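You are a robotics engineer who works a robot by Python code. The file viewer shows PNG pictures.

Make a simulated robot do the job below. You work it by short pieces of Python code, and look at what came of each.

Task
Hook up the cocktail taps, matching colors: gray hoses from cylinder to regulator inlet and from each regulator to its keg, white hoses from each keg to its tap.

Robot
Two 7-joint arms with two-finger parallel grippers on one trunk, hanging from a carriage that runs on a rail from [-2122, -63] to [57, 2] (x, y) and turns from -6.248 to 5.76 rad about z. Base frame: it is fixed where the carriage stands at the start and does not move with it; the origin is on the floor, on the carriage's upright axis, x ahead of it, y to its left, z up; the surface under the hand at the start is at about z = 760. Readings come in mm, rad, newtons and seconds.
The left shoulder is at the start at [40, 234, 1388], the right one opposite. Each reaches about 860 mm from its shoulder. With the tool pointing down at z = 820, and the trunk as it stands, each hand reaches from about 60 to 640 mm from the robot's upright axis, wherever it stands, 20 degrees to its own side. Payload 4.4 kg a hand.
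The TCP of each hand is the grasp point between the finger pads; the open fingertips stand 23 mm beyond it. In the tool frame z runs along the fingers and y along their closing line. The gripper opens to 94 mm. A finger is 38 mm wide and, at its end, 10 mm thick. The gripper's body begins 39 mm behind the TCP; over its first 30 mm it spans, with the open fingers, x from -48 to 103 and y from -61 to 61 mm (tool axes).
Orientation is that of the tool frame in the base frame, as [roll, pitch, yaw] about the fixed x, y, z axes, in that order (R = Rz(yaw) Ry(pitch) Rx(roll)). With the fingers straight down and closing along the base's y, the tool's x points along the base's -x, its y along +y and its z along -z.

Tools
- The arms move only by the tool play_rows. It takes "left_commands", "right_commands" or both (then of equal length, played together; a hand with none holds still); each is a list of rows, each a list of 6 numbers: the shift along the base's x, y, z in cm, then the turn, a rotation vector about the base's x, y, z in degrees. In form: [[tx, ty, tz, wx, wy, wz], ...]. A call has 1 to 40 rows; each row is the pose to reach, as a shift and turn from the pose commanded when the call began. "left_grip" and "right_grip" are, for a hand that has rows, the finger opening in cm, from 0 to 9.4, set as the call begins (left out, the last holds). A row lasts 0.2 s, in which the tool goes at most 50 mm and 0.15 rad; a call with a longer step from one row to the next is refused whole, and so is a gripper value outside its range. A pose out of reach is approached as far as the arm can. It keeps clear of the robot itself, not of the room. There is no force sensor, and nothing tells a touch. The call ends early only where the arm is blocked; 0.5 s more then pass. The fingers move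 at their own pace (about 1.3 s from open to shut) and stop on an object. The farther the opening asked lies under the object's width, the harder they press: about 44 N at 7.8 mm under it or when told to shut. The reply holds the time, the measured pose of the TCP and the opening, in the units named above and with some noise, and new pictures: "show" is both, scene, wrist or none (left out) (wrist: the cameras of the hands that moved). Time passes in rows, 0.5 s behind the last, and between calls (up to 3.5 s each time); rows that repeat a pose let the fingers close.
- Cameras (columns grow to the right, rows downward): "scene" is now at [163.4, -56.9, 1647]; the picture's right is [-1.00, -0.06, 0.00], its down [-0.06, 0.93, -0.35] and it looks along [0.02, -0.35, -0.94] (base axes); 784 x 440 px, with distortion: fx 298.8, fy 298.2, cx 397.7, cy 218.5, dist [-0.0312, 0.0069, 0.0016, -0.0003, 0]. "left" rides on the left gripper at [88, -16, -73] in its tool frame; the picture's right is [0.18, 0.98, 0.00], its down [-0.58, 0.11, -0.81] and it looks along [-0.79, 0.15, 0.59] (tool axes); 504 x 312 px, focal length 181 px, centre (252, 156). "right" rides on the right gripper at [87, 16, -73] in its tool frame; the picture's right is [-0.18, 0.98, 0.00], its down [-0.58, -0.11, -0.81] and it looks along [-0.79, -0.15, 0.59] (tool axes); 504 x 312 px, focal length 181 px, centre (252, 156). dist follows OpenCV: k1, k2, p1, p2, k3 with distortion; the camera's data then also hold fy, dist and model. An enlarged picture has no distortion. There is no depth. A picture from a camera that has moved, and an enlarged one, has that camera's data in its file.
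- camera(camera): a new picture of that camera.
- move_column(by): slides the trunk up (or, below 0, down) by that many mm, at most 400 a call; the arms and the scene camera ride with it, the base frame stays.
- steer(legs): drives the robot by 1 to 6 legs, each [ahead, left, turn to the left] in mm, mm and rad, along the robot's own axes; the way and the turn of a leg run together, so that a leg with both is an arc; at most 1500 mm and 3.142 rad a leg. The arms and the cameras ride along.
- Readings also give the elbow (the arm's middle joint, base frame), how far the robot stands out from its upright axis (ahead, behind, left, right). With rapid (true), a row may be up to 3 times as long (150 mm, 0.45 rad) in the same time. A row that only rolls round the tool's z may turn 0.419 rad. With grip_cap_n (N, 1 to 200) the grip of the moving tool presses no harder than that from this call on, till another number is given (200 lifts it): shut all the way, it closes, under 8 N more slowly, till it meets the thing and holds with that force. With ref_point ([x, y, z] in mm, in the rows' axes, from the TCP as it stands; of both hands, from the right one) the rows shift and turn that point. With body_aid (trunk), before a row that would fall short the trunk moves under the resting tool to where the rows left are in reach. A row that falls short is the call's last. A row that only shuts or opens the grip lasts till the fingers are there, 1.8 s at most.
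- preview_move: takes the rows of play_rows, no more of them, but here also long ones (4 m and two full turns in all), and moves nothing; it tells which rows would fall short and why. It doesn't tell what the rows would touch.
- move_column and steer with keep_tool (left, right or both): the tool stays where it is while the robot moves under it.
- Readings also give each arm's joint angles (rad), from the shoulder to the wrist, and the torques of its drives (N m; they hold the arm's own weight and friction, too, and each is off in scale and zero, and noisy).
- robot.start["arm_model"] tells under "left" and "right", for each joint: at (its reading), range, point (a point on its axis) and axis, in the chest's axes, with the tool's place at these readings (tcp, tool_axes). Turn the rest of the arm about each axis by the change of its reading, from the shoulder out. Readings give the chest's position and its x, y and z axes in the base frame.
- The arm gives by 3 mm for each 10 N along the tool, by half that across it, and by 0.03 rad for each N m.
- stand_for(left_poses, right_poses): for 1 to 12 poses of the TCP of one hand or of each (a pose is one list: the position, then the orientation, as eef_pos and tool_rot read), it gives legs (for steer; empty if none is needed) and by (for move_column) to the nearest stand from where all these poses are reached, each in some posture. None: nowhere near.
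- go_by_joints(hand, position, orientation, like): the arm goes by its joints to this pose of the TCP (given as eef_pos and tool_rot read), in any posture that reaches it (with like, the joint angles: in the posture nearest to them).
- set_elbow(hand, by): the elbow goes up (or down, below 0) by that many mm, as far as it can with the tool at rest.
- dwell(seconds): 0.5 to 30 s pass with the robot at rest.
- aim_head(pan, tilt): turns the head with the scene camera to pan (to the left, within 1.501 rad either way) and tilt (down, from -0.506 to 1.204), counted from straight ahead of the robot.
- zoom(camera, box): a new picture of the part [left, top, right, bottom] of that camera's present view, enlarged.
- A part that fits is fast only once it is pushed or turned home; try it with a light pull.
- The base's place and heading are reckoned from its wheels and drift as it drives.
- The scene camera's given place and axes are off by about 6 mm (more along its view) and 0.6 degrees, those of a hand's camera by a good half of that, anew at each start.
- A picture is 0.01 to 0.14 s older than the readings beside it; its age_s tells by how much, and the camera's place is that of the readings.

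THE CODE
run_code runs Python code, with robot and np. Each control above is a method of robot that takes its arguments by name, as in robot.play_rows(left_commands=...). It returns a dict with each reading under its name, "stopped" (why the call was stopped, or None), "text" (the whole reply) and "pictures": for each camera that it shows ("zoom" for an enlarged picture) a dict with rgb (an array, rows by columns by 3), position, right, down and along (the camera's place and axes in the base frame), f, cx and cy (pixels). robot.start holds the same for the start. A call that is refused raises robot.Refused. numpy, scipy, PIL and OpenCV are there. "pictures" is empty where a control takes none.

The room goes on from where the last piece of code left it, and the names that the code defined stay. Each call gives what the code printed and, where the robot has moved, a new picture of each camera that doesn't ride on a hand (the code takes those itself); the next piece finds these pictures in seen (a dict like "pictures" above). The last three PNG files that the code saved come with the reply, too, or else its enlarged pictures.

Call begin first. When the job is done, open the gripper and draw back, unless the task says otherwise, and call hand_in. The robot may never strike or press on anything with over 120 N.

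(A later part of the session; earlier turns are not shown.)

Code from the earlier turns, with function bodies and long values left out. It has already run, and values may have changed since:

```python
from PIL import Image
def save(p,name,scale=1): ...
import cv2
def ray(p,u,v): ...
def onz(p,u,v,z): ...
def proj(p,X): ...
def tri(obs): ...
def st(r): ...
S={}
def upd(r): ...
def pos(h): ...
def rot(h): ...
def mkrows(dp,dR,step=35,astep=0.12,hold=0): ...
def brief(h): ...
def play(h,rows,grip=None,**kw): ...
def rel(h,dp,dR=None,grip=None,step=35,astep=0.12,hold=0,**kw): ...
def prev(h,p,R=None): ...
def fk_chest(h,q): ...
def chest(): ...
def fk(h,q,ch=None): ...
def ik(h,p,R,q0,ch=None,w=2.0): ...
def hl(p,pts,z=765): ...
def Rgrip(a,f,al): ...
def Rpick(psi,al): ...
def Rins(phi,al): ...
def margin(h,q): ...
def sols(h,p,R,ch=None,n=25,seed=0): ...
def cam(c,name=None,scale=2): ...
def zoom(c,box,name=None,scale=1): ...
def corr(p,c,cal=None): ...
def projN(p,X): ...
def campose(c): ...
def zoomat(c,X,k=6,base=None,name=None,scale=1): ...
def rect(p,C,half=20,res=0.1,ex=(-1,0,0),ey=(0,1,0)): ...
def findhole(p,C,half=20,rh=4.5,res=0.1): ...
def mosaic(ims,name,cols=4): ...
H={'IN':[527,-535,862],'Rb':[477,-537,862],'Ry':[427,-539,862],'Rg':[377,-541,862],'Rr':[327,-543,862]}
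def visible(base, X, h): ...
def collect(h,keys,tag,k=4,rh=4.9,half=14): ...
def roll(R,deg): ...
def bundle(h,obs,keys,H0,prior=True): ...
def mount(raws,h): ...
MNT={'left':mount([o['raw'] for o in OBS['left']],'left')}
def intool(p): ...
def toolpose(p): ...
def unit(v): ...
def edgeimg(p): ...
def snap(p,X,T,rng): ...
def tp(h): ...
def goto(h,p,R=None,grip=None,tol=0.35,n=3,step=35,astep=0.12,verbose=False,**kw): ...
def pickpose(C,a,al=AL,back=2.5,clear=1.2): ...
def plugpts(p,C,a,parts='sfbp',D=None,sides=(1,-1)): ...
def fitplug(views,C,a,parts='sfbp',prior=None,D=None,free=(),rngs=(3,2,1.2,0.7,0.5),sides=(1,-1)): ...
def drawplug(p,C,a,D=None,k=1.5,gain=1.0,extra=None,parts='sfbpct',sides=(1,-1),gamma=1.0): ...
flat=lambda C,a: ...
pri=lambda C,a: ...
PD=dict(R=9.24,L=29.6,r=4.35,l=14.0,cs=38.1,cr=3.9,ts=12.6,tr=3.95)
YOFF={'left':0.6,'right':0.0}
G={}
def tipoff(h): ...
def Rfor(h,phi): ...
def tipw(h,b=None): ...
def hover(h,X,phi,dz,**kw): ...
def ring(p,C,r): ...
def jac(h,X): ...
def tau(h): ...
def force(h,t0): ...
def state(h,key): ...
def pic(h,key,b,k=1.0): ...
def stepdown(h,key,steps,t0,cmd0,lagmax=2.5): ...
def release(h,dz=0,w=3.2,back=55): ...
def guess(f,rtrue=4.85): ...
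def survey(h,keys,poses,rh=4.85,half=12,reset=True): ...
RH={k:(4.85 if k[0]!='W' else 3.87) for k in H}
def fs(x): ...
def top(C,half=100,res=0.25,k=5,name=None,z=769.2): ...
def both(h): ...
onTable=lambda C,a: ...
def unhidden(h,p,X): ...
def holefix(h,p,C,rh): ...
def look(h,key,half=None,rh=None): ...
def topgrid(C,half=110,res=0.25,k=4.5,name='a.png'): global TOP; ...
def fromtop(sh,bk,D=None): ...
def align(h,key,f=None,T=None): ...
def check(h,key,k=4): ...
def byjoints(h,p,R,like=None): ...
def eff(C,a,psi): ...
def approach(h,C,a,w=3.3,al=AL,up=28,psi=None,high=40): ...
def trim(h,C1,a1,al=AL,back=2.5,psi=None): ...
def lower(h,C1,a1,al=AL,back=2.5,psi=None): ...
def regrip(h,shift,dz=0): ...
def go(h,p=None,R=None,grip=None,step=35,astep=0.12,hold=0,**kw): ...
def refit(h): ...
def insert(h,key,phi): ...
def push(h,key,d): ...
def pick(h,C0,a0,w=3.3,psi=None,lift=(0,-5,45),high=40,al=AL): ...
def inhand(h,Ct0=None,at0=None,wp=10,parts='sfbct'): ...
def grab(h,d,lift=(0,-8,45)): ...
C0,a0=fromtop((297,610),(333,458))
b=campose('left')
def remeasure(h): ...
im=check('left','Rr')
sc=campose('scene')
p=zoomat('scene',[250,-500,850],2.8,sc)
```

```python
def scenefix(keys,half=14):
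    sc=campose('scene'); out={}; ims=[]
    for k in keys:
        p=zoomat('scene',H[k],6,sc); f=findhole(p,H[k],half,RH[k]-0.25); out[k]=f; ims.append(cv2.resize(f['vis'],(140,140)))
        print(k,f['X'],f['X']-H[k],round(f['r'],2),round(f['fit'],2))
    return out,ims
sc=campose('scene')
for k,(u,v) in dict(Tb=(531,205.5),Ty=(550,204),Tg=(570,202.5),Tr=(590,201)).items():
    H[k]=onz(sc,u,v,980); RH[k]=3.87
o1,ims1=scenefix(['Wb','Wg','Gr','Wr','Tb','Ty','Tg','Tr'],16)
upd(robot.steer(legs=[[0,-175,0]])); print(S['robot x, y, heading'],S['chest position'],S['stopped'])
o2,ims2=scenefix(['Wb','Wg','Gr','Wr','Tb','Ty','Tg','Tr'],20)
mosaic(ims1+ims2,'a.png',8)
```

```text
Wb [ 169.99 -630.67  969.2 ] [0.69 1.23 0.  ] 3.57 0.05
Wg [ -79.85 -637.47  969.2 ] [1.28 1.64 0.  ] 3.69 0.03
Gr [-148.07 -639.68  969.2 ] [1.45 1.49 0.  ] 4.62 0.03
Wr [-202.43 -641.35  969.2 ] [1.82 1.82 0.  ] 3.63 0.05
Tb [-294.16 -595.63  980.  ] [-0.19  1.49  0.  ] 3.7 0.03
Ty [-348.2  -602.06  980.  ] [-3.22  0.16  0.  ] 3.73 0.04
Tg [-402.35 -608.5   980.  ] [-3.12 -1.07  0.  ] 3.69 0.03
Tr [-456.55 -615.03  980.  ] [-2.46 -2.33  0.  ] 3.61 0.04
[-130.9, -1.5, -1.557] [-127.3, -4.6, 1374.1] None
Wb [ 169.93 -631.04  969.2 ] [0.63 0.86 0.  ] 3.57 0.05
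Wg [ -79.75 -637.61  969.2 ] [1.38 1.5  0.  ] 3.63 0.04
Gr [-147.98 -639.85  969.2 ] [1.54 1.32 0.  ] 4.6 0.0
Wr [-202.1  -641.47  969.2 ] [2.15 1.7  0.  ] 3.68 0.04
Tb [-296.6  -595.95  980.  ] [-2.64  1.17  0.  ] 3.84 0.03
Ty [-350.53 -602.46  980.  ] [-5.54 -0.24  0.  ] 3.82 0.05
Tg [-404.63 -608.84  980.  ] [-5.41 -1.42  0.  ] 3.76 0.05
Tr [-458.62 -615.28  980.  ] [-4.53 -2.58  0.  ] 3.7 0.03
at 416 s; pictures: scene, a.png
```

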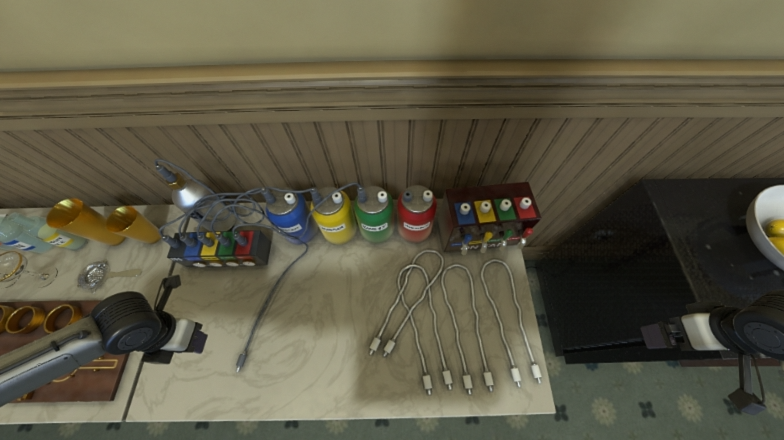

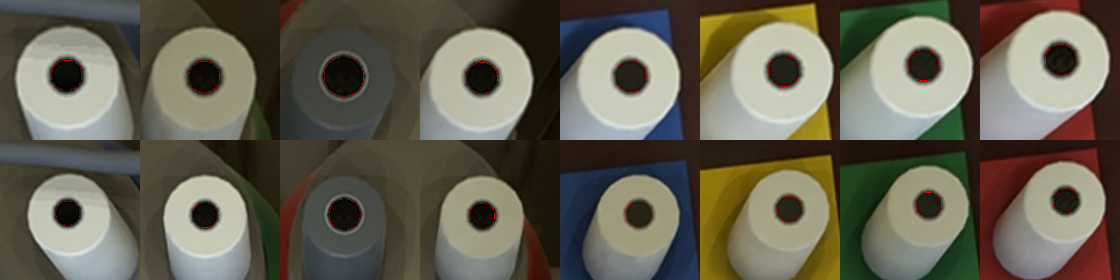

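```python
for k in ['Tb','Ty','Tg','Tr']:
    H[k],res=tri([(o[k]['p'],*o[k]['uv']) for o in (o1,o2)]); print(k,H[k],res)
go('left',[300,-250,900],Rpick(82,6)); pick('left',np.array([300,-220.6,769.2]),np.array([0.17,0.985,0]))
go('left',[220,-320,930],Rpick(85,6)); go('left',[40,-420,1020],Rins(-90,40)); go('left',[-100,-520,1060],Rins(-90,10)); brief('left')
sc=campose('scene'); p2=zoomat('scene',[80,-580,920],2.6,sc); b=campose('left')
mosaic([p2['rgb'],cv2.resize(b['rgb'],None,fx=1.42,fy=1.42)],'b.png',2)
```

```text
Tb [-299.01 -601.11  970.49] [0.11 0.11]
Ty [-353.5  -607.35  971.06] [0.15 0.15]
Tg [-408.25 -613.74  971.24] [0.12 0.12]
Tr [-462.54 -619.84  972.04] [0.08 0.08]
seen [ 299.86 -221.7   769.69] [ 0.17  0.99 -0.  ] 0.034 guess off [-0.14 -1.1   0.49]
low [ 299.51 -222.2   769.18] [0.17 0.99 0.  ] 0.024 in tool [-22.62  -0.54  17.74] z 784.6
  trim [1.27 0.41 1.  ]
w 17.2
in hand [-21.72   0.54  18.94] [-0.99 -0.    0.1 ] pitch 5.9 fit 0.037
in hand [-21.72   0.53  18.94] [-0.99 -0.    0.1 ] pitch 5.9 fit 0.036
left pos [-103.  -522.4 1060.3] rpy [-3.131, -1.395, -1.576] w 17.2 q [0.417, 0.262, -1.052, 1.829, -0.778, -1.176, -1.894] elb [179.1, -200.9, 1043.6] stopped None
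at 431 s; pictures: scene, a.png, b.png
```

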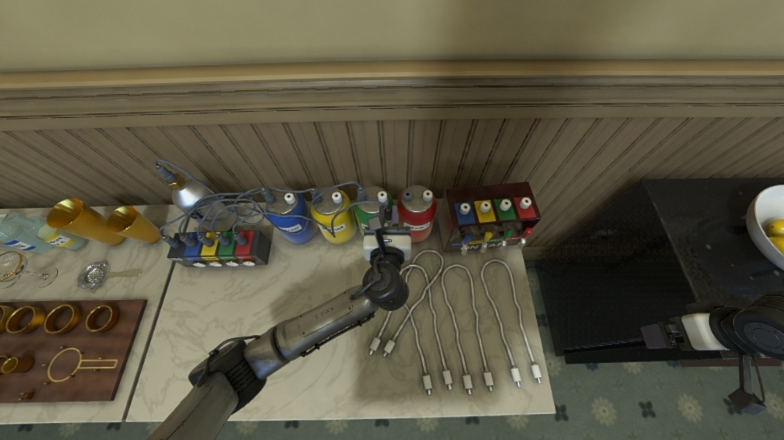

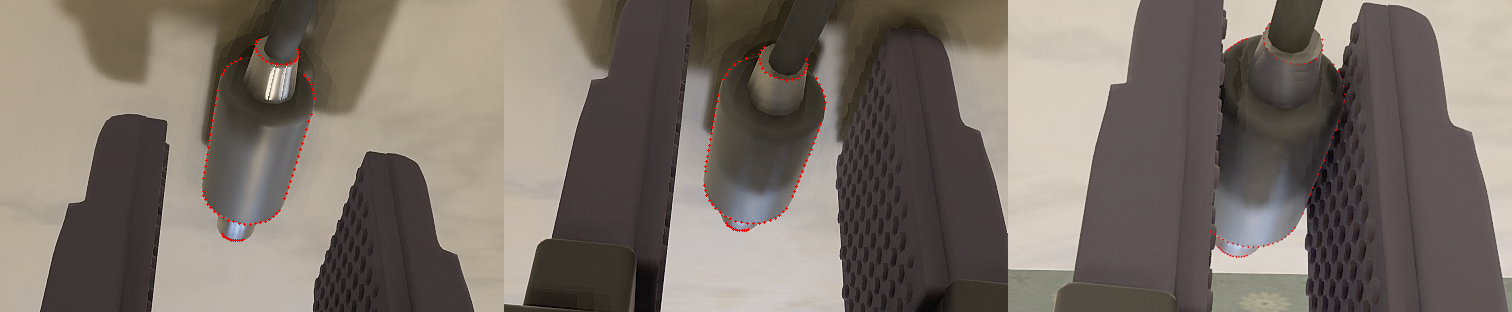

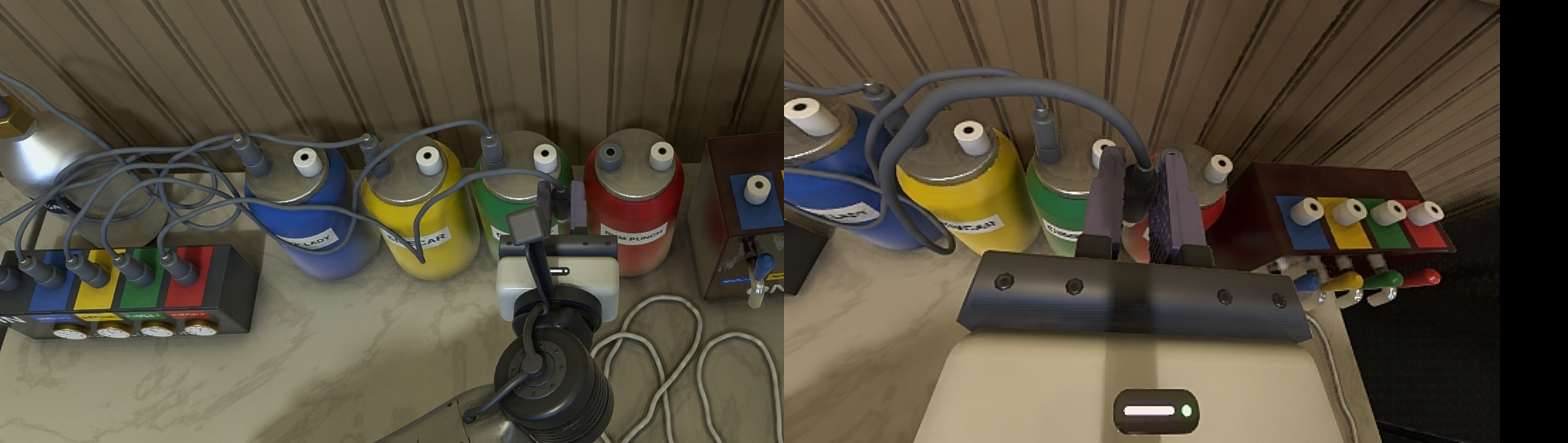

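```python
remeasure('left'); H['Gr'][:2]=[-149.3,-640.2]
hover('left',H['Gr']+np.array([0,50,0]),-92,24)
ok,c=insert('left','Gr',-92); brief('left')
```

```text
in hand [-20.58   0.42  17.92] [-1.  -0.   0.1] pitch 5.6 fit 0.066
G [-21.52   0.53  18.73] [-0.99 -0.    0.1 ]
refit: tip moved [-0.03  0.03 -0.15] fit 0.055
hole [-149.39 -640.32  969.49] n 28 score 0.6 fit 0.027 d [  1.93  -3.07 -20.79] axis [   0.4    0.8 -100. ]
hole [-148.45 -638.83  969.65] n 37 score 0.6 fit 0.039 d [ -0.1    1.65 -10.54] axis [   0.4    0.9 -100. ]
hole [-147.97 -638.59  969.69] n 31 score 0.58 fit 0.039 d [ 0.07  0.77 -4.17] axis [   0.5    0.9 -100. ]
  cmd -5.0 tip-hole [ 1.36  0.48 -2.86] lag 2.1 F [ 0.45  0.22 -1.99]
  cmd -11.0 tip-hole [ 0.96  1.08 -8.82] lag 2.2 F [-1.17 -1.06 -6.94]
  cmd -19.5 tip-hole [  0.15   1.29 -14.53] lag 5.0 F [ -1.61  -2.55 -12.39]
  cmd -22.5 tip-hole [  0.74   1.32 -14.39] lag 8.1 F [ -2.57  -5.68 -18.72]
  cmd -12.7 tip-hole [  0.9    1.05 -14.85] lag -2.2 F [1.72 2.11 3.8 ]
  cmd -20.7 tip-hole [  0.24   0.46 -14.18] lag 6.5 F [ -0.76  -1.41 -14.76]
  cmd -14.9 tip-hole [  0.54   1.14 -14.4 ] lag 0.5 F [-1.46 -0.17 -4.17]
seat -14.5 holds
left pos [-147.7 -623.1  991.4] rpy [-3.126, -1.476, -1.621] w 17.2 q [0.565, 0.061, -1.072, 1.216, -1.005, -0.885, -1.527] elb [102.5, -253.8, 1066.3] stopped None
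at 442 s; pictures: scene, a.png
```

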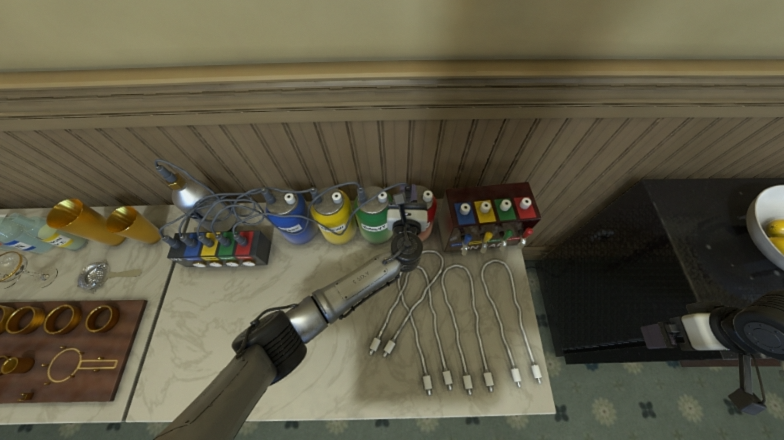

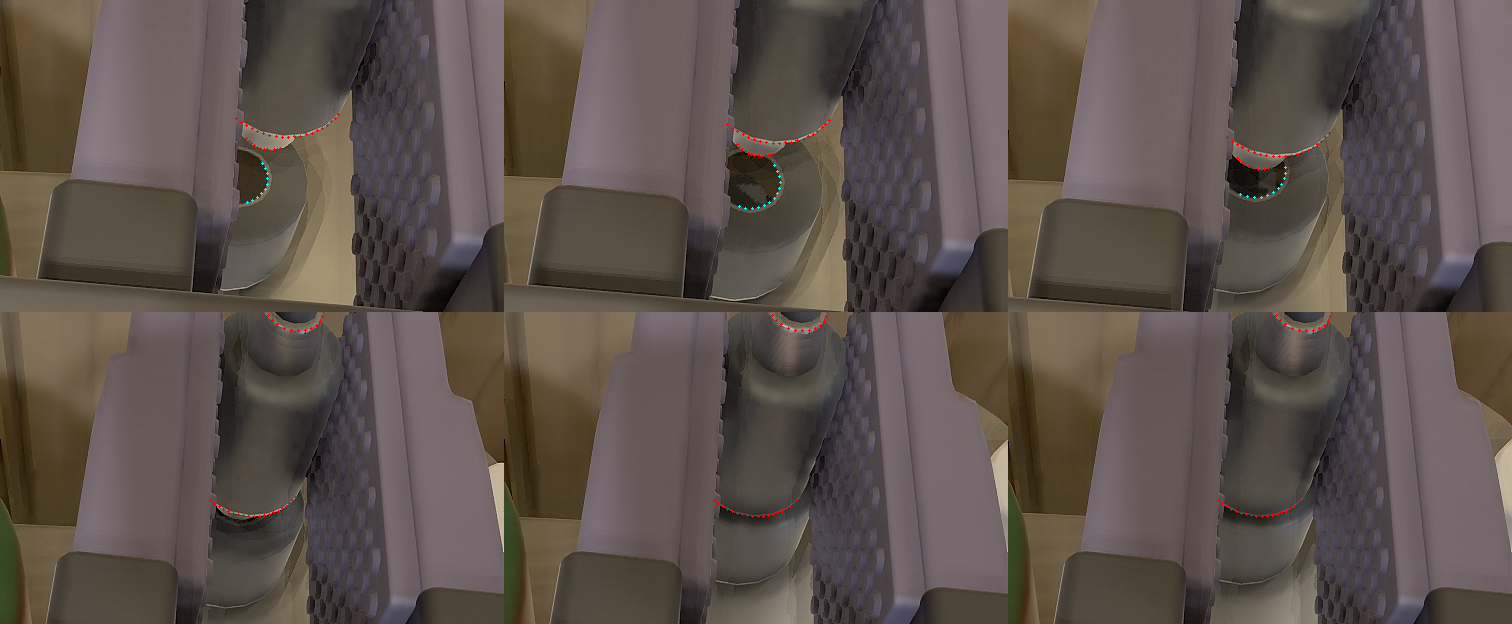

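```python
release('left'); im=check('left','Gr'); 
go('left',[-120,-510,1030],Rins(-90,10),grip=9.4); go('left',[-80,-530,1040],hold=1); bA=campose('left'); zA=zoomat('left',H['Wg']+np.array([0,0,20]),2.5,bA)
go('left',[45,-530,1040],hold=1); bB=campose('left'); zB=zoomat('left',H['Wy']+np.array([0,0,20]),2.5,bB)
mosaic([im,zA['rgb'],zB['rgb']],'a.png',3); mosaic([cv2.resize(x['rgb'],None,fx=1.5,fy=1.5) for x in (bA,bB)],'b.png',2)
go('left',[200,-350,1030],Rins(-90,30))
sc=campose('scene'); p=zoomat('scene',[-20,-600,950],3.5,sc,'c.png',1.5)
```

```text
at 450 s; pictures: scene, a.png, b.png, c.png
```

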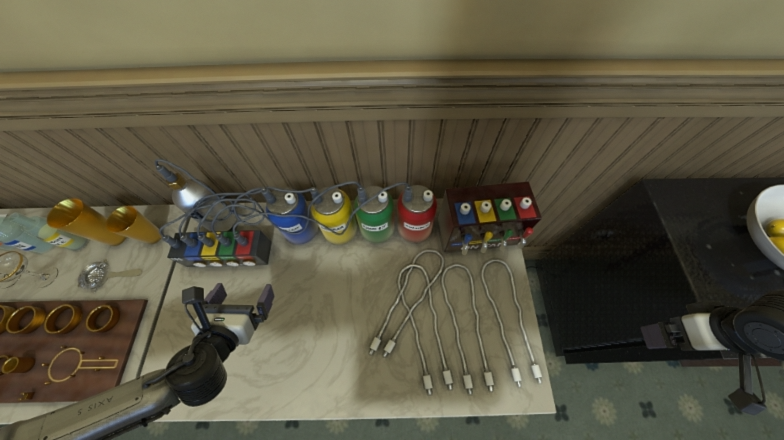

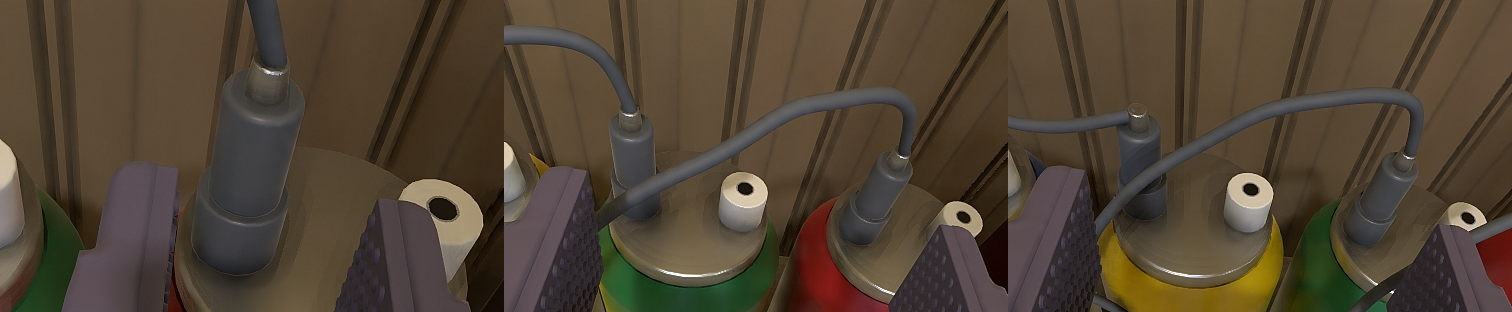

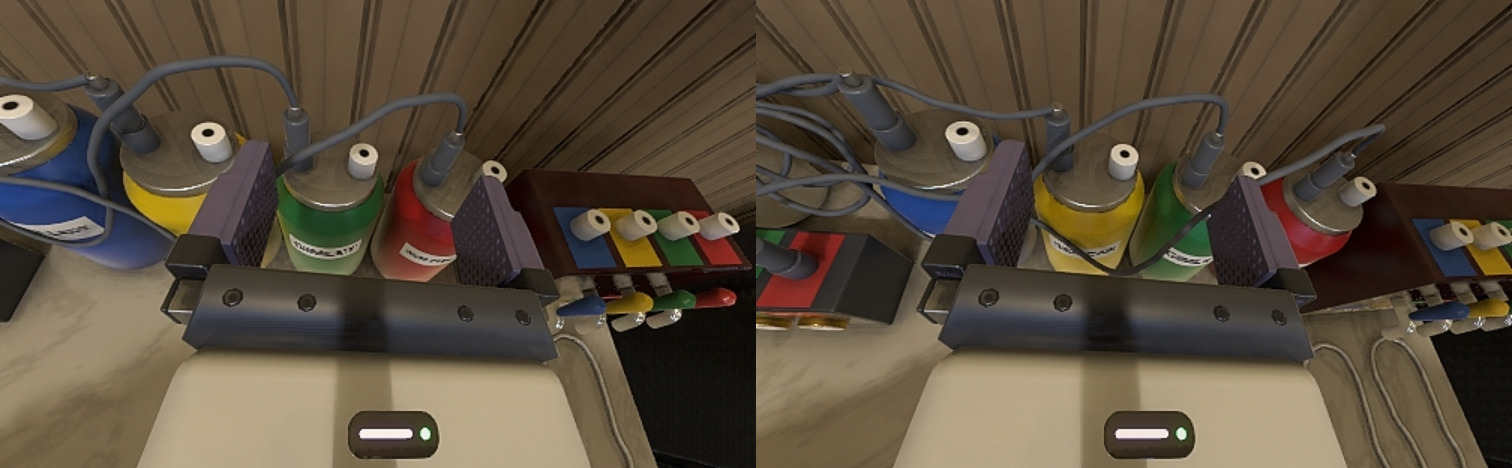

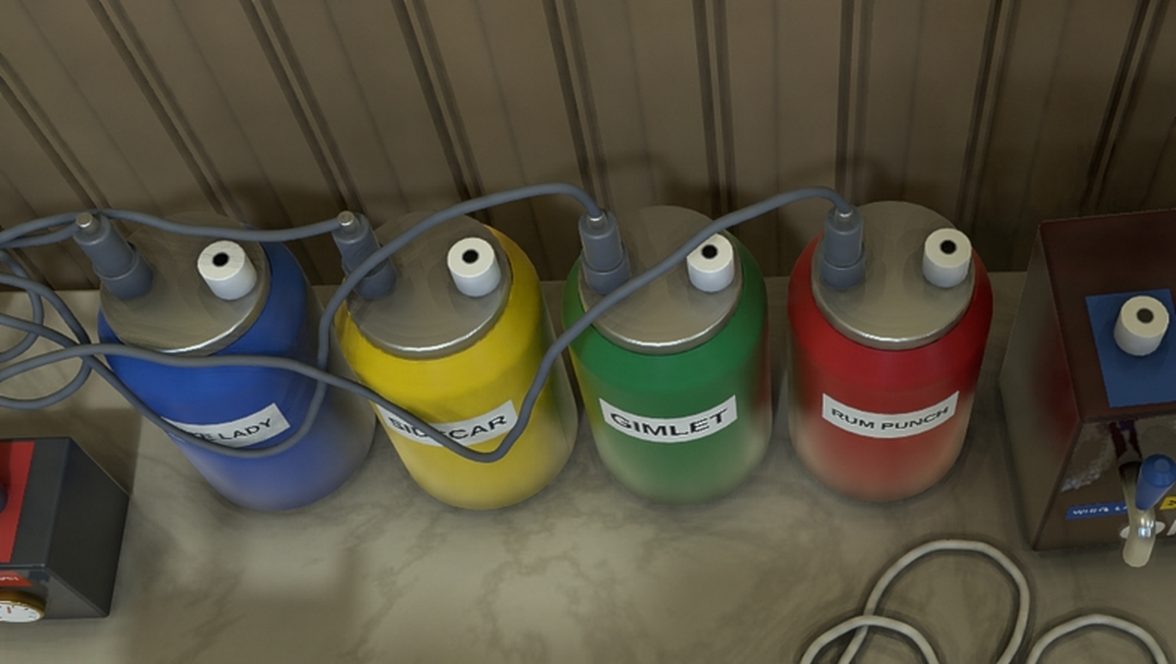

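```python
def curve3d(pw,pts,ps,cur):
    cur=np.array(cur,float); t=np.linspace(0,len(cur)-1,300); cu=np.c_[np.interp(t,range(len(cur)),cur[:,0]),np.interp(t,range(len(cur)),cur[:,1])]
    for u,v in pts:
        best=min((tri([(pw,u,v),(ps,*c)]) for c in cu),key=lambda r:r[1].sum()); print('  ',best[0],best[1])
print('red hose; Wg',H['Wg']); curve3d(zA,[(340,96),(296,107),(241,138),(186,172),(126,197)],p,np.array([(845,205),(815,192),(780,200),(735,218),(700,240),(660,272),(610,302),(570,332),(548,360)])/1.5)
print('green hose; Wy',H['Wy']); curve3d(zB,[(302,99),(242,115),(192,142),(132,185)],p,np.array([(597,212),(570,190),(520,192),(470,206),(420,228),(380,258),(345,290),(325,325)])/1.5)
print('yellow hose; Wb',H['Wb']); curve3d(bB,[((900-756)/1.5,90/1.5),((960-756)/1.5,109/1.5),((1010-756)/1.5,117/1.5)],p,np.array([(105,214),(150,225),(200,232),(260,237),(310,232),(340,222)])/1.5)
go('left',[-200,-420,1040],Rins(-95,15)); upd(robot.steer(legs=[[0,-170,0]])); print(S['robot x, y, heading'],S['chest position'],S['stopped']); brief('left'); brief('right')
```

```text
red hose; Wg [ -81.14 -639.11  969.2 ]
   [-103.   -611.28 1047.7 ] [0.08 0.08]
   [ -87.45 -600.   1049.19] [0.03 0.03]
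   [ -71.33 -590.15 1042.28] [0.07 0.07]
   [ -55.17 -586.04 1028.03] [0.07 0.07]
   [ -37.2  -575.31 1023.98] [0.13 0.13]
green hose; Wy [  41.6  -634.77  969.2 ]
   [  28.86 -625.   1030.59] [0.02 0.02]
   [  50.86 -617.4  1024.82] [0. 0.]
   [  68.58 -611.79 1012.96] [0.03 0.03]
   [  93.18 -610.64  984.55] [0.01 0.01]
yellow hose; Wb [ 169.3 -631.9  969.2]
   [ 208.16 -642.58  986.55] [0.02 0.02]
   [ 169.51 -639.35  981.29] [0.09 0.09]
   [ 133.04 -637.52  983.41] [0. 0.]
[-296.8, -9.6, -1.559] [-297.6, -9.5, 1375.7] None
left pos [-366.9 -425.4 1037.9] rpy [-3.136, -1.306, -1.663] w 93.7 q [0.279, 0.101, -1.19, 1.857, -0.878, -1.276, -1.97] elb [-50.8, -159.0, 1016.9] stopped None
right pos [-822.1 -284.  1071.5] rpy [-3.14, -0.001, 1.586] w 93.9 q [-0.002, 1.908, -0.787, 2.124, 1.463, -0.733, 0.461] elb [-892.2, -75.7, 1477.8] stopped None
at 454 s; pictures: scene
```

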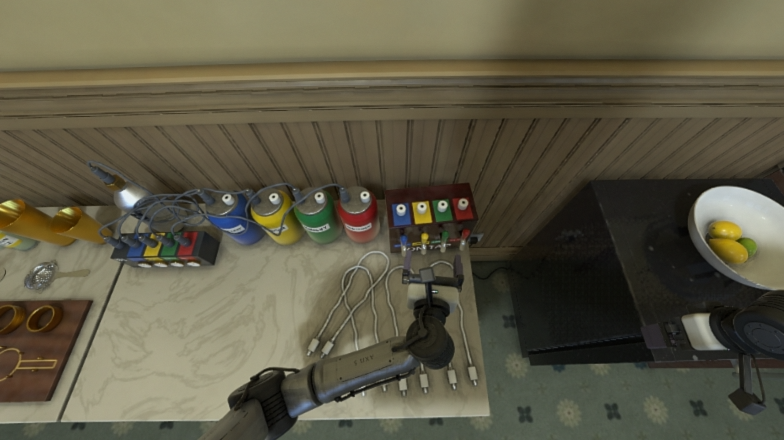

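```python
TK=['Tb','Ty','Tg','Tr']
poses=[([-300,-520,1040],Rins(-88,12)),([-330,-565,1035],Rins(-88,10)),([-380,-520,1040],Rins(-90,12)),([-420,-575,1035],Rins(-92,10)),([-460,-530,1040],Rins(-97,12))]
ims=survey('left',TK,poses,RH,half=9); mosaic(ims,'a.png',12); brief('left')
go('left',[-380,-470,1040],Rins(-90,25),hold=1); bA=campose('left'); zA=zoomat('left',[-390,-560,960],2,bA,'b.png',2.5)
go('left',[-200,-420,1040],Rins(-90,15),hold=1); bB=campose('left'); zB=zoomat('left',[-390,-560,960],2.5,bB,'c.png',2.5)
```

```text
Tb [-299.11 -601.85  968.18] res [0.32 0.35 0.1  0.13] r 3.92
Ty [-353.76 -608.74  967.8 ] res [0.48 0.26 0.58 0.33] r 3.9
Tg [-408.39 -616.15  966.57] res [0.48 0.57 0.49] r 3.94
Tr [-463.29 -622.06  967.37] res [0.39 0.54 0.8  0.78] r 3.91
left pos [-461.3 -530.8 1042.7] rpy [-3.141, -1.363, -1.694] w 93.7 q [0.494, -0.161, -1.14, 1.365, -0.871, -1.086, -1.847] elb [-149.9, -230.7, 1060.8] stopped None
at 462 s; pictures: scene, a.png, b.png, c.png
```

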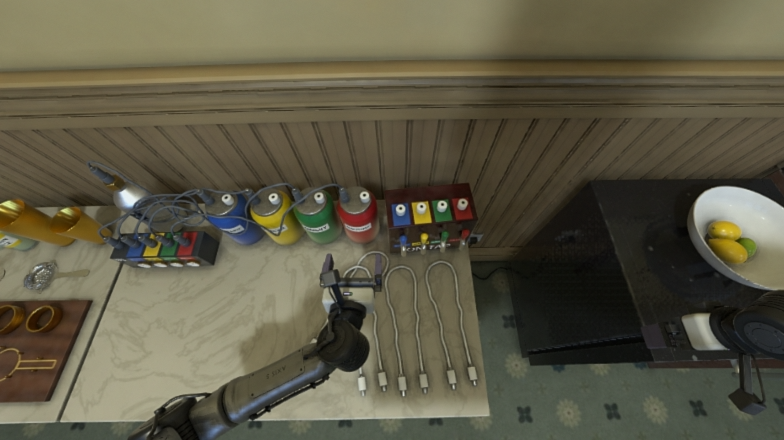

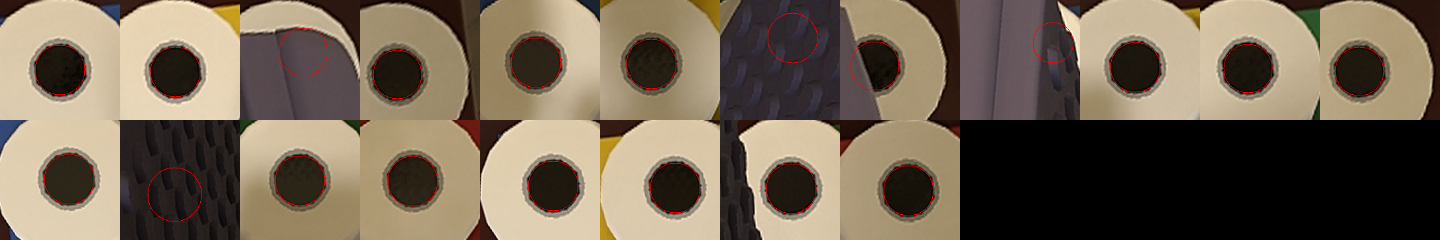

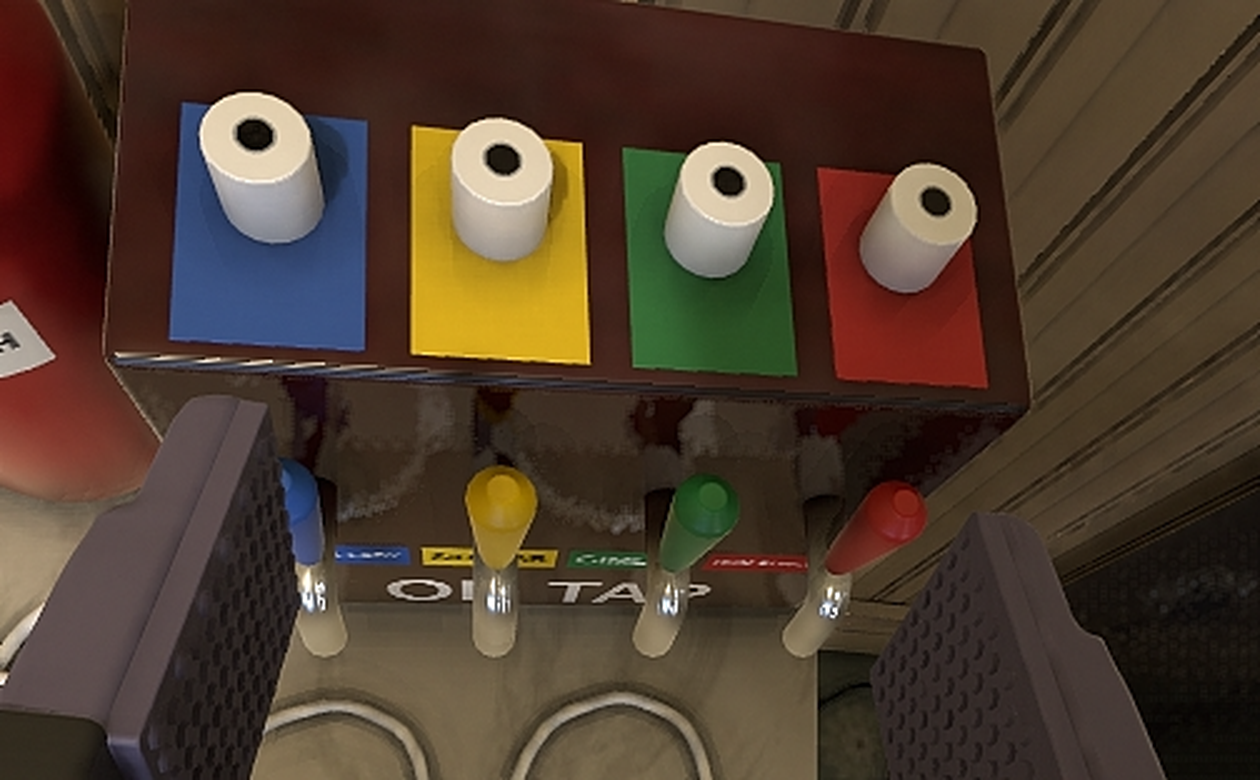

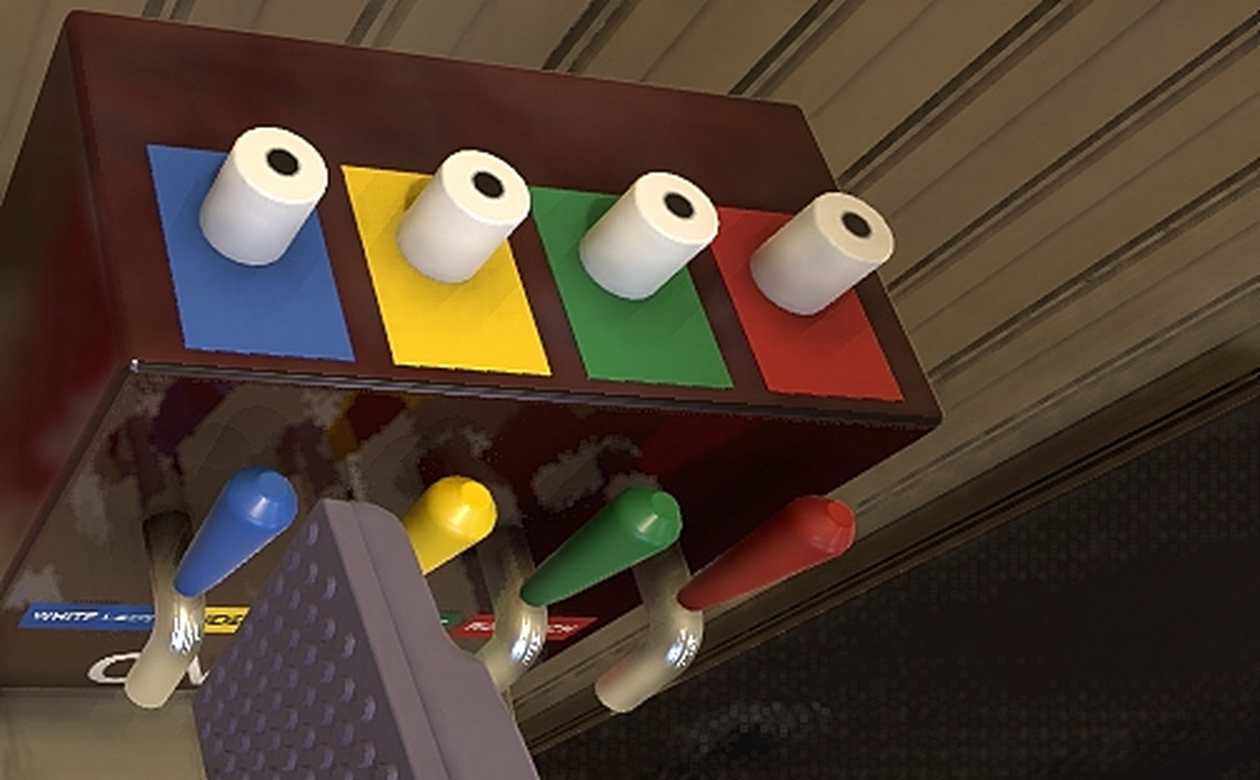

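```python
for n,(a_,b_) in dict(yel=((500,490),(473,492)),grn=((712,495),(661,503)),red=((905,500),(838,515)),cornerL=((110,358),(135,367)),cornerR=((1028,405),(940,417))).items():
    print(n,tri([(zA,a_[0]/2.5,a_[1]/2.5),(zB,b_[0]/2.5,b_[1]/2.5)]))
for k in TK: H[k][2]=968.6
H['Tb'][:2]=[-299.0,-601.7]; H['Ty'][:2]=[-353.6,-608.3]; H['Tg'][:2]=[-408.2,-614.8]; H['Tr'][:2]=[-462.9,-621.4]
go('left',[100,-300,1100],Rpick(90,6),grip=3.3); brief('left')
sc=campose('scene'); p=zoomat('scene',pos('left')+[0,0,70],5,sc)
c_,R_=tp('left'); im=cv2.resize(p['rgb'],None,fx=1.5,fy=1.5)
for y_ in (22,):
    P=np.array([[x,y_,z] for x,z in [(-19,23),(-19,-39),(-48,-39),(-48,-69),(-48,-110),(-48,-162)]],float); uv=(projN(p,c_+R_.apply(P))*1.5).astype(np.int32); cv2.polylines(im,[uv],False,(255,255,0),1)
Image.fromarray(im).save('a.png')
```

```text
yel (array([-361.83, -540.51,  937.3 ]), array([0.37, 0.37]))
grn (array([-417.25, -547.82,  936.31]), array([0.06, 0.06]))
red (array([-471.9 , -553.98,  936.57]), array([0.57, 0.57]))
cornerL (array([-270.21, -554.49,  945.87]), array([0.43, 0.43]))
cornerR (array([-503.05, -583.86,  945.95]), array([0.24, 0.24]))
left pos [ 101.7 -299.7 1099.7] rpy [3.136, 0.105, -1.568] w 33.0 q [0.14, 1.489, -0.496, 2.328, 1.342, -1.443, -2.351] elb [309.8, -75.2, 1331.5] stopped None
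at 465 s; pictures: scene, a.png
```

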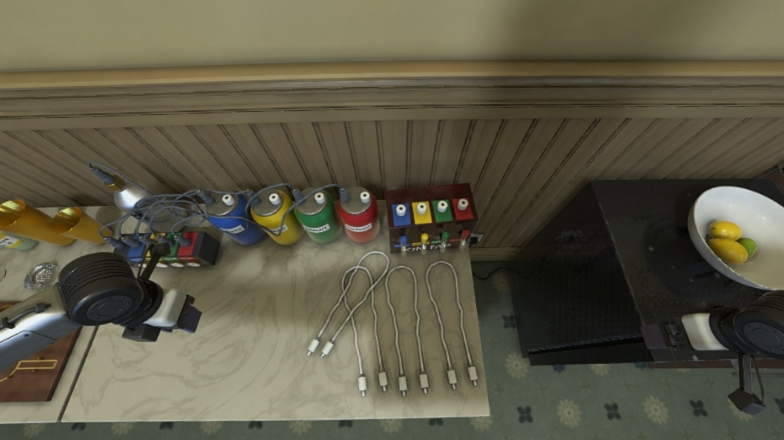

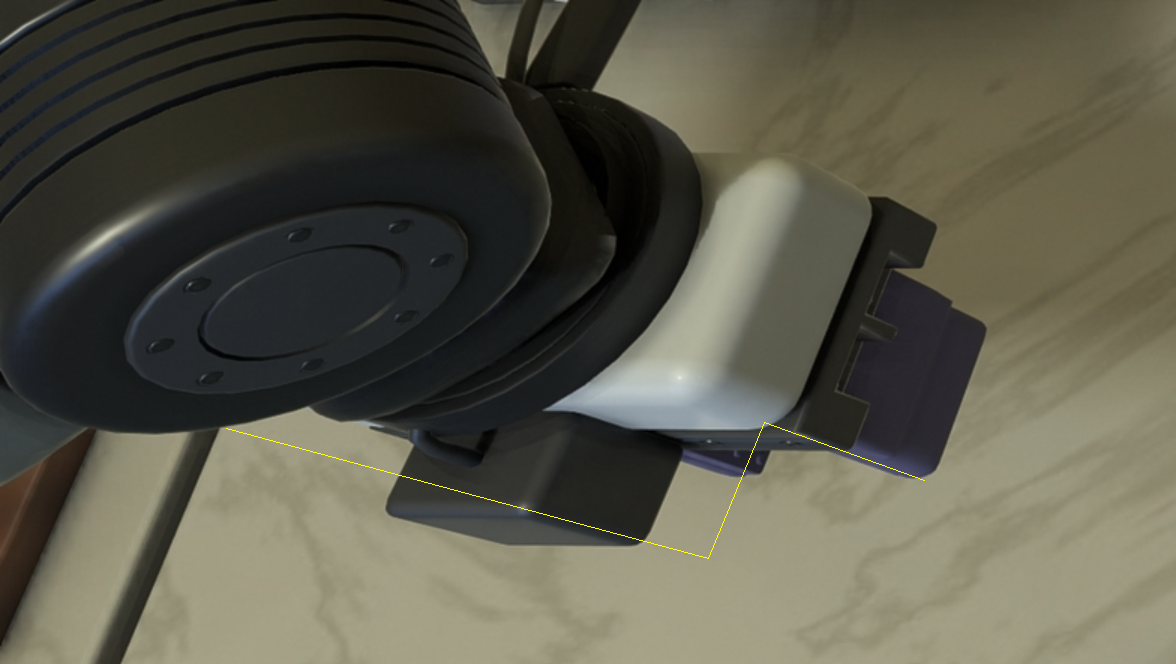

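```python
topgrid([-170,-400],half=150,res=0.33,k=3.3,name='a.png')
topgrid([-110,-260],name='b.png')
```

```text
at 465 s; pictures: a.png, b.png
```

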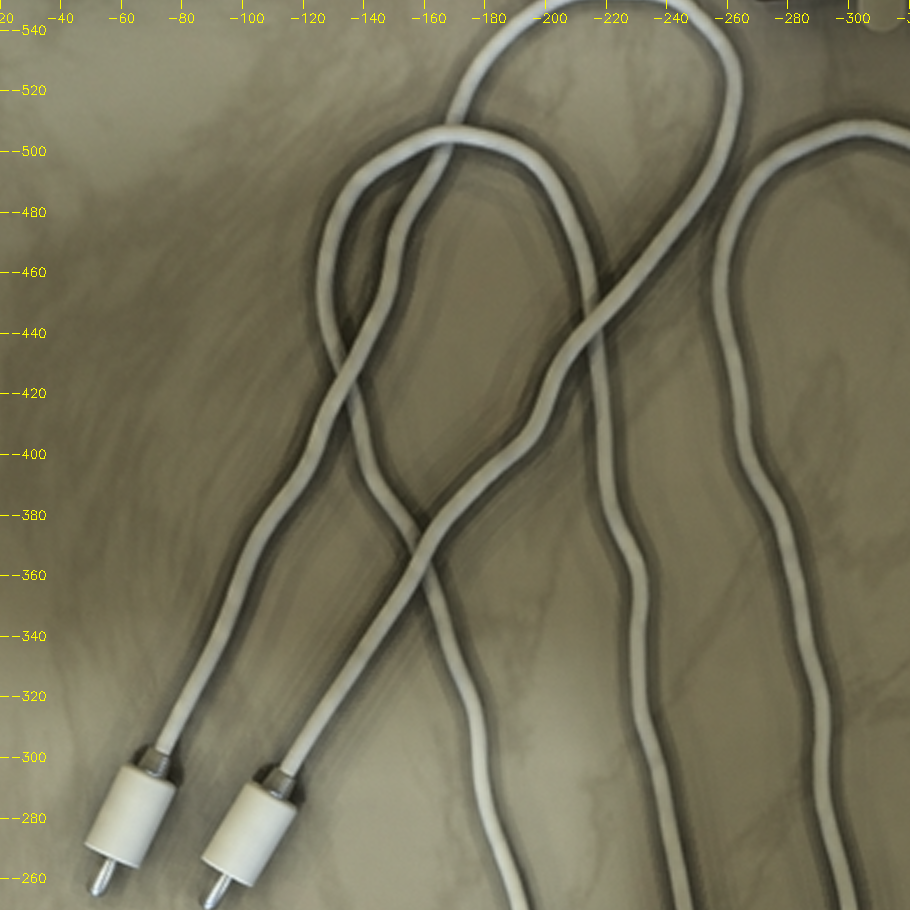

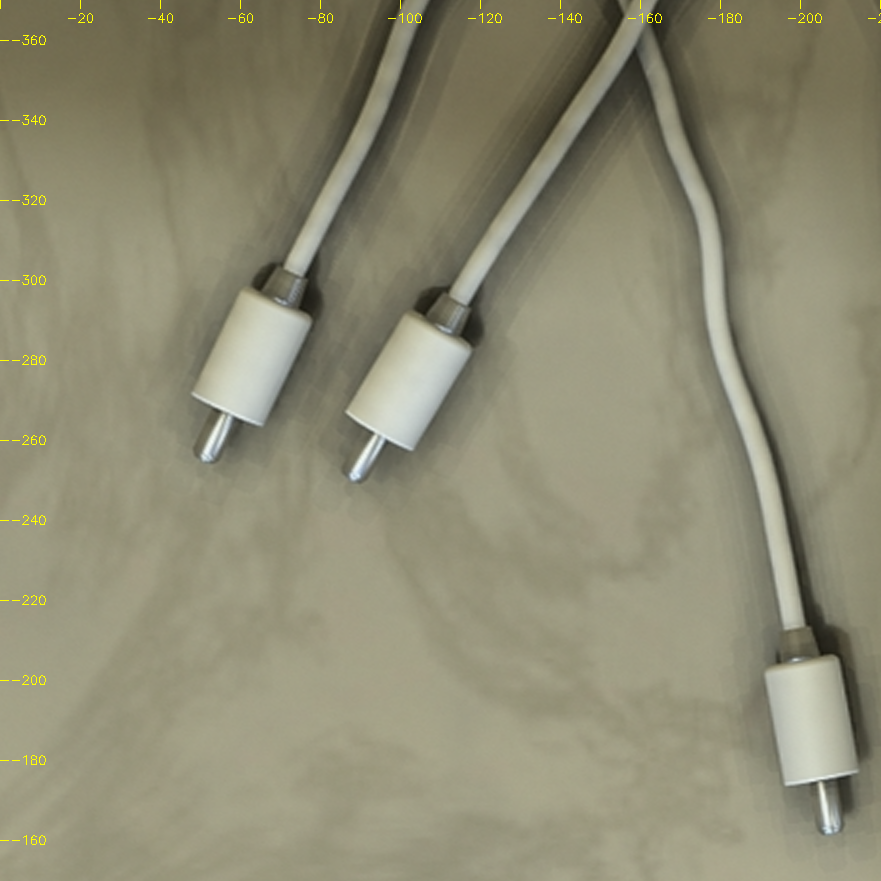

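```python
PDG=dict(PD); PD=dict(R=9.24,L=29.6,r=3.35,l=14.0,cs=38.1,cr=3.9,ts=12.7,tr=2.95)
C0,a0=fromtop((380,431),(456,298)); CP1,aP1=fromtop((228,410),(291,270))
go('left',[-80,-270,920],Rpick(62,6),grip=2.8)
C1,a1,im1=approach('left',C0,a0,w=2.8); brief('left')
b=campose('left'); v=zoomat('left',C1-12*a1,5,b)
C3,a3,D3,e=fitplug([v],C1,a1,'sfbpct',prior=lambda C,a:np.array([a[2]*60,(C[2]-769.2)*1]),free=('ts','r','L','R'),rngs=(1,0.7,0.5)); print(C3,a3,{k:round(float(x),2) for k,x in D3.items()},e)
mosaic([drawplug(v,C1,a1,k=1.5),drawplug(v,C3,a3,D3,k=1.5)],'a.png',2)
```

```text
top [ -95.   -262.25  769.2 ] -> [ -94.27 -262.15  769.2 ] [ 0.53  0.85 -0.  ] 0.13
top [ -57.  -267.5  769.2] -> [ -56.46 -267.44  769.2 ] [ 0.44  0.9  -0.  ] 0.14
seen [ -93.73 -263.26  769.53] [ 0.51  0.86 -0.03] 0.045 guess off [ 0.54 -1.11  0.33]
left pos [-105.8 -282.4  813.2] rpy [-3.132, 0.101, -2.12] w 28.6 q [0.183, 0.646, -1.065, 1.847, 0.511, -1.466, -2.686] elb [142.2, -115.6, 1065.0] stopped None
[ -93.41 -262.82  769.14] [ 0.52  0.86 -0.  ] {'R': 9.39, 'L': 29.21, 'r': 3.39, 'l': 14.0, 'cs': 38.1, 'cr': 3.9, 'ts': 12.14, 'tr': 2.95} 0.02941995185835647
at 469 s; pictures: scene, a.png
```

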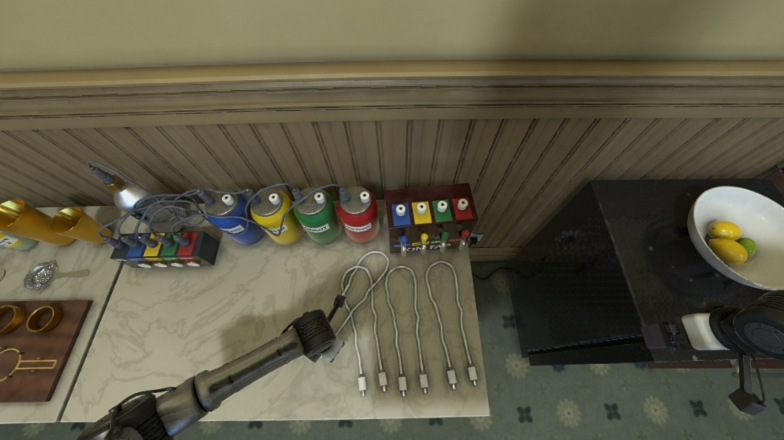

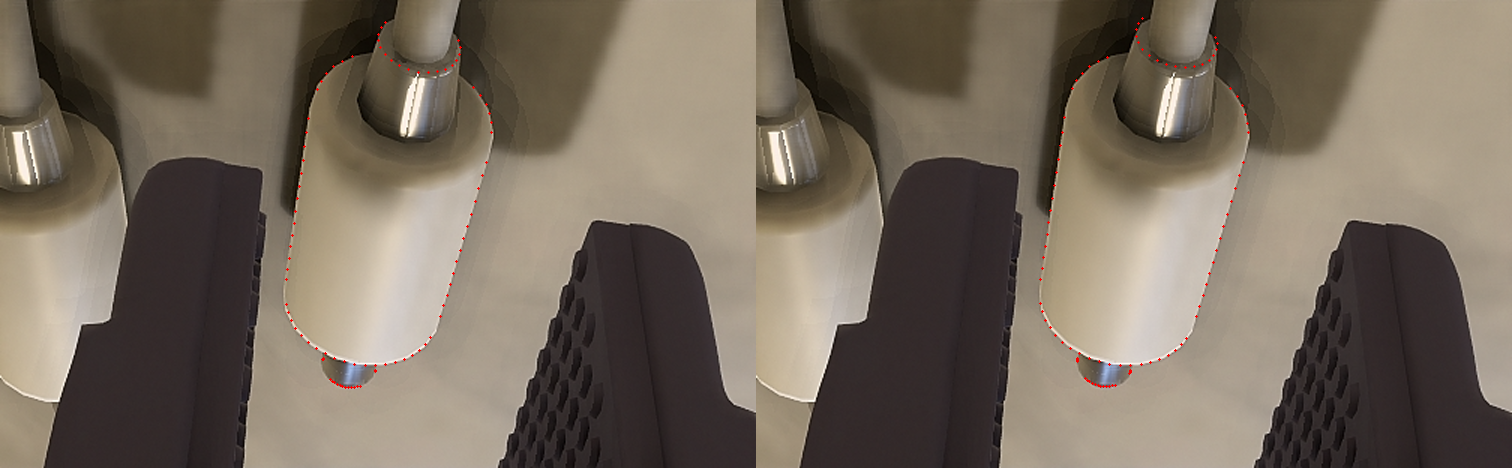

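```python
PD=dict(R=9.33,L=29.5,r=3.38,l=14.0,cs=38.1,cr=3.9,ts=12.35,tr=2.95)
d,im2=lower('left',C3,a3)
im3=grab('left',d,lift=(-5,-5,45)); brief('left')
A=inhand('left',G['left'][0],None,wp=30,parts='sfb')
mosaic([im2,im3,cv2.resize(A[2],(504,312))],'a.png',3)
```

```text
low [ -94.92 -262.89  768.81] [ 0.51  0.86 -0.01] 0.034 in tool [-21.01   0.14  20.96] z 787.5
  trim [ 0.15 -0.96 -1.59]
w 17.4
in hand [-22.86   0.67  19.31] [-0.99 -0.    0.12] pitch 6.6 fit 0.041
in hand [-23.08   0.69  19.42] [-0.99 -0.    0.11] pitch 6.2 fit 0.036
left pos [-110.7 -289.8  830.9] rpy [3.137, 0.104, -2.119] w 17.4 q [0.216, 0.651, -1.065, 1.88, 0.553, -1.504, -2.677] elb [142.5, -124.5, 1069.9] stopped None
in hand [-23.1    0.62  19.39] [-0.99 -0.01  0.11] pitch 6.1 fit 0.029
at 474 s; pictures: scene, a.png
```

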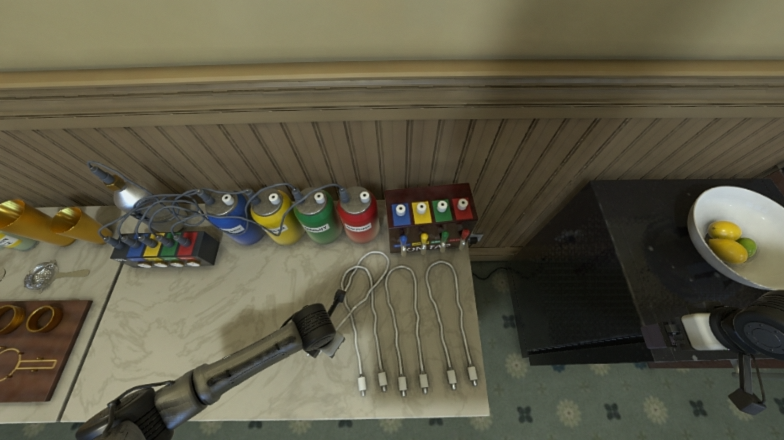

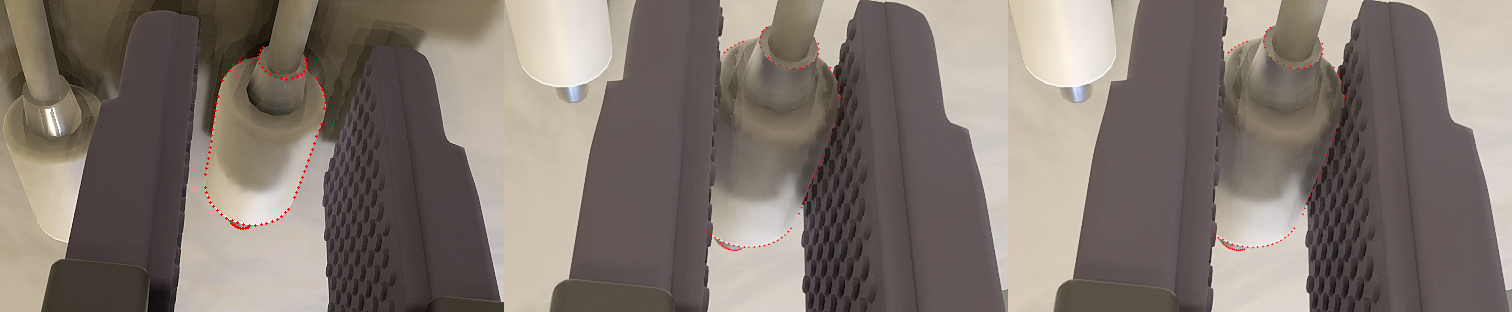

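```python
go('left',[-190,-320,960],Rpick(80,6)); go('left',[-310,-360,1020],Rpick(112,10)); brief('left')
go('left',[-330,-420,1060],Rins(-75,35)); brief('left')
sc=campose('scene'); p2=zoomat('scene',[-230,-430,850],2.6,sc); b=campose('left')
mosaic([p2['rgb'],cv2.resize(b['rgb'],None,fx=1.42,fy=1.42)],'b.png',2)
```

```text
left pos [-310.8 -360.6 1018.9] rpy [-3.14, 0.168, -1.183] w 17.4 q [0.77, 0.269, -1.264, 1.901, 1.009, -1.787, -1.316] elb [11.0, -310.8, 1116.7] stopped None
left pos [-330.  -421.2 1061.9] rpy [-3.133, -0.958, -1.317] w 17.4 q [1.1, 0.105, -1.822, 1.946, 0.188, -2.0, -1.129] elb [-50.0, -375.4, 1199.8] stopped None
at 480 s; pictures: scene, b.png
```

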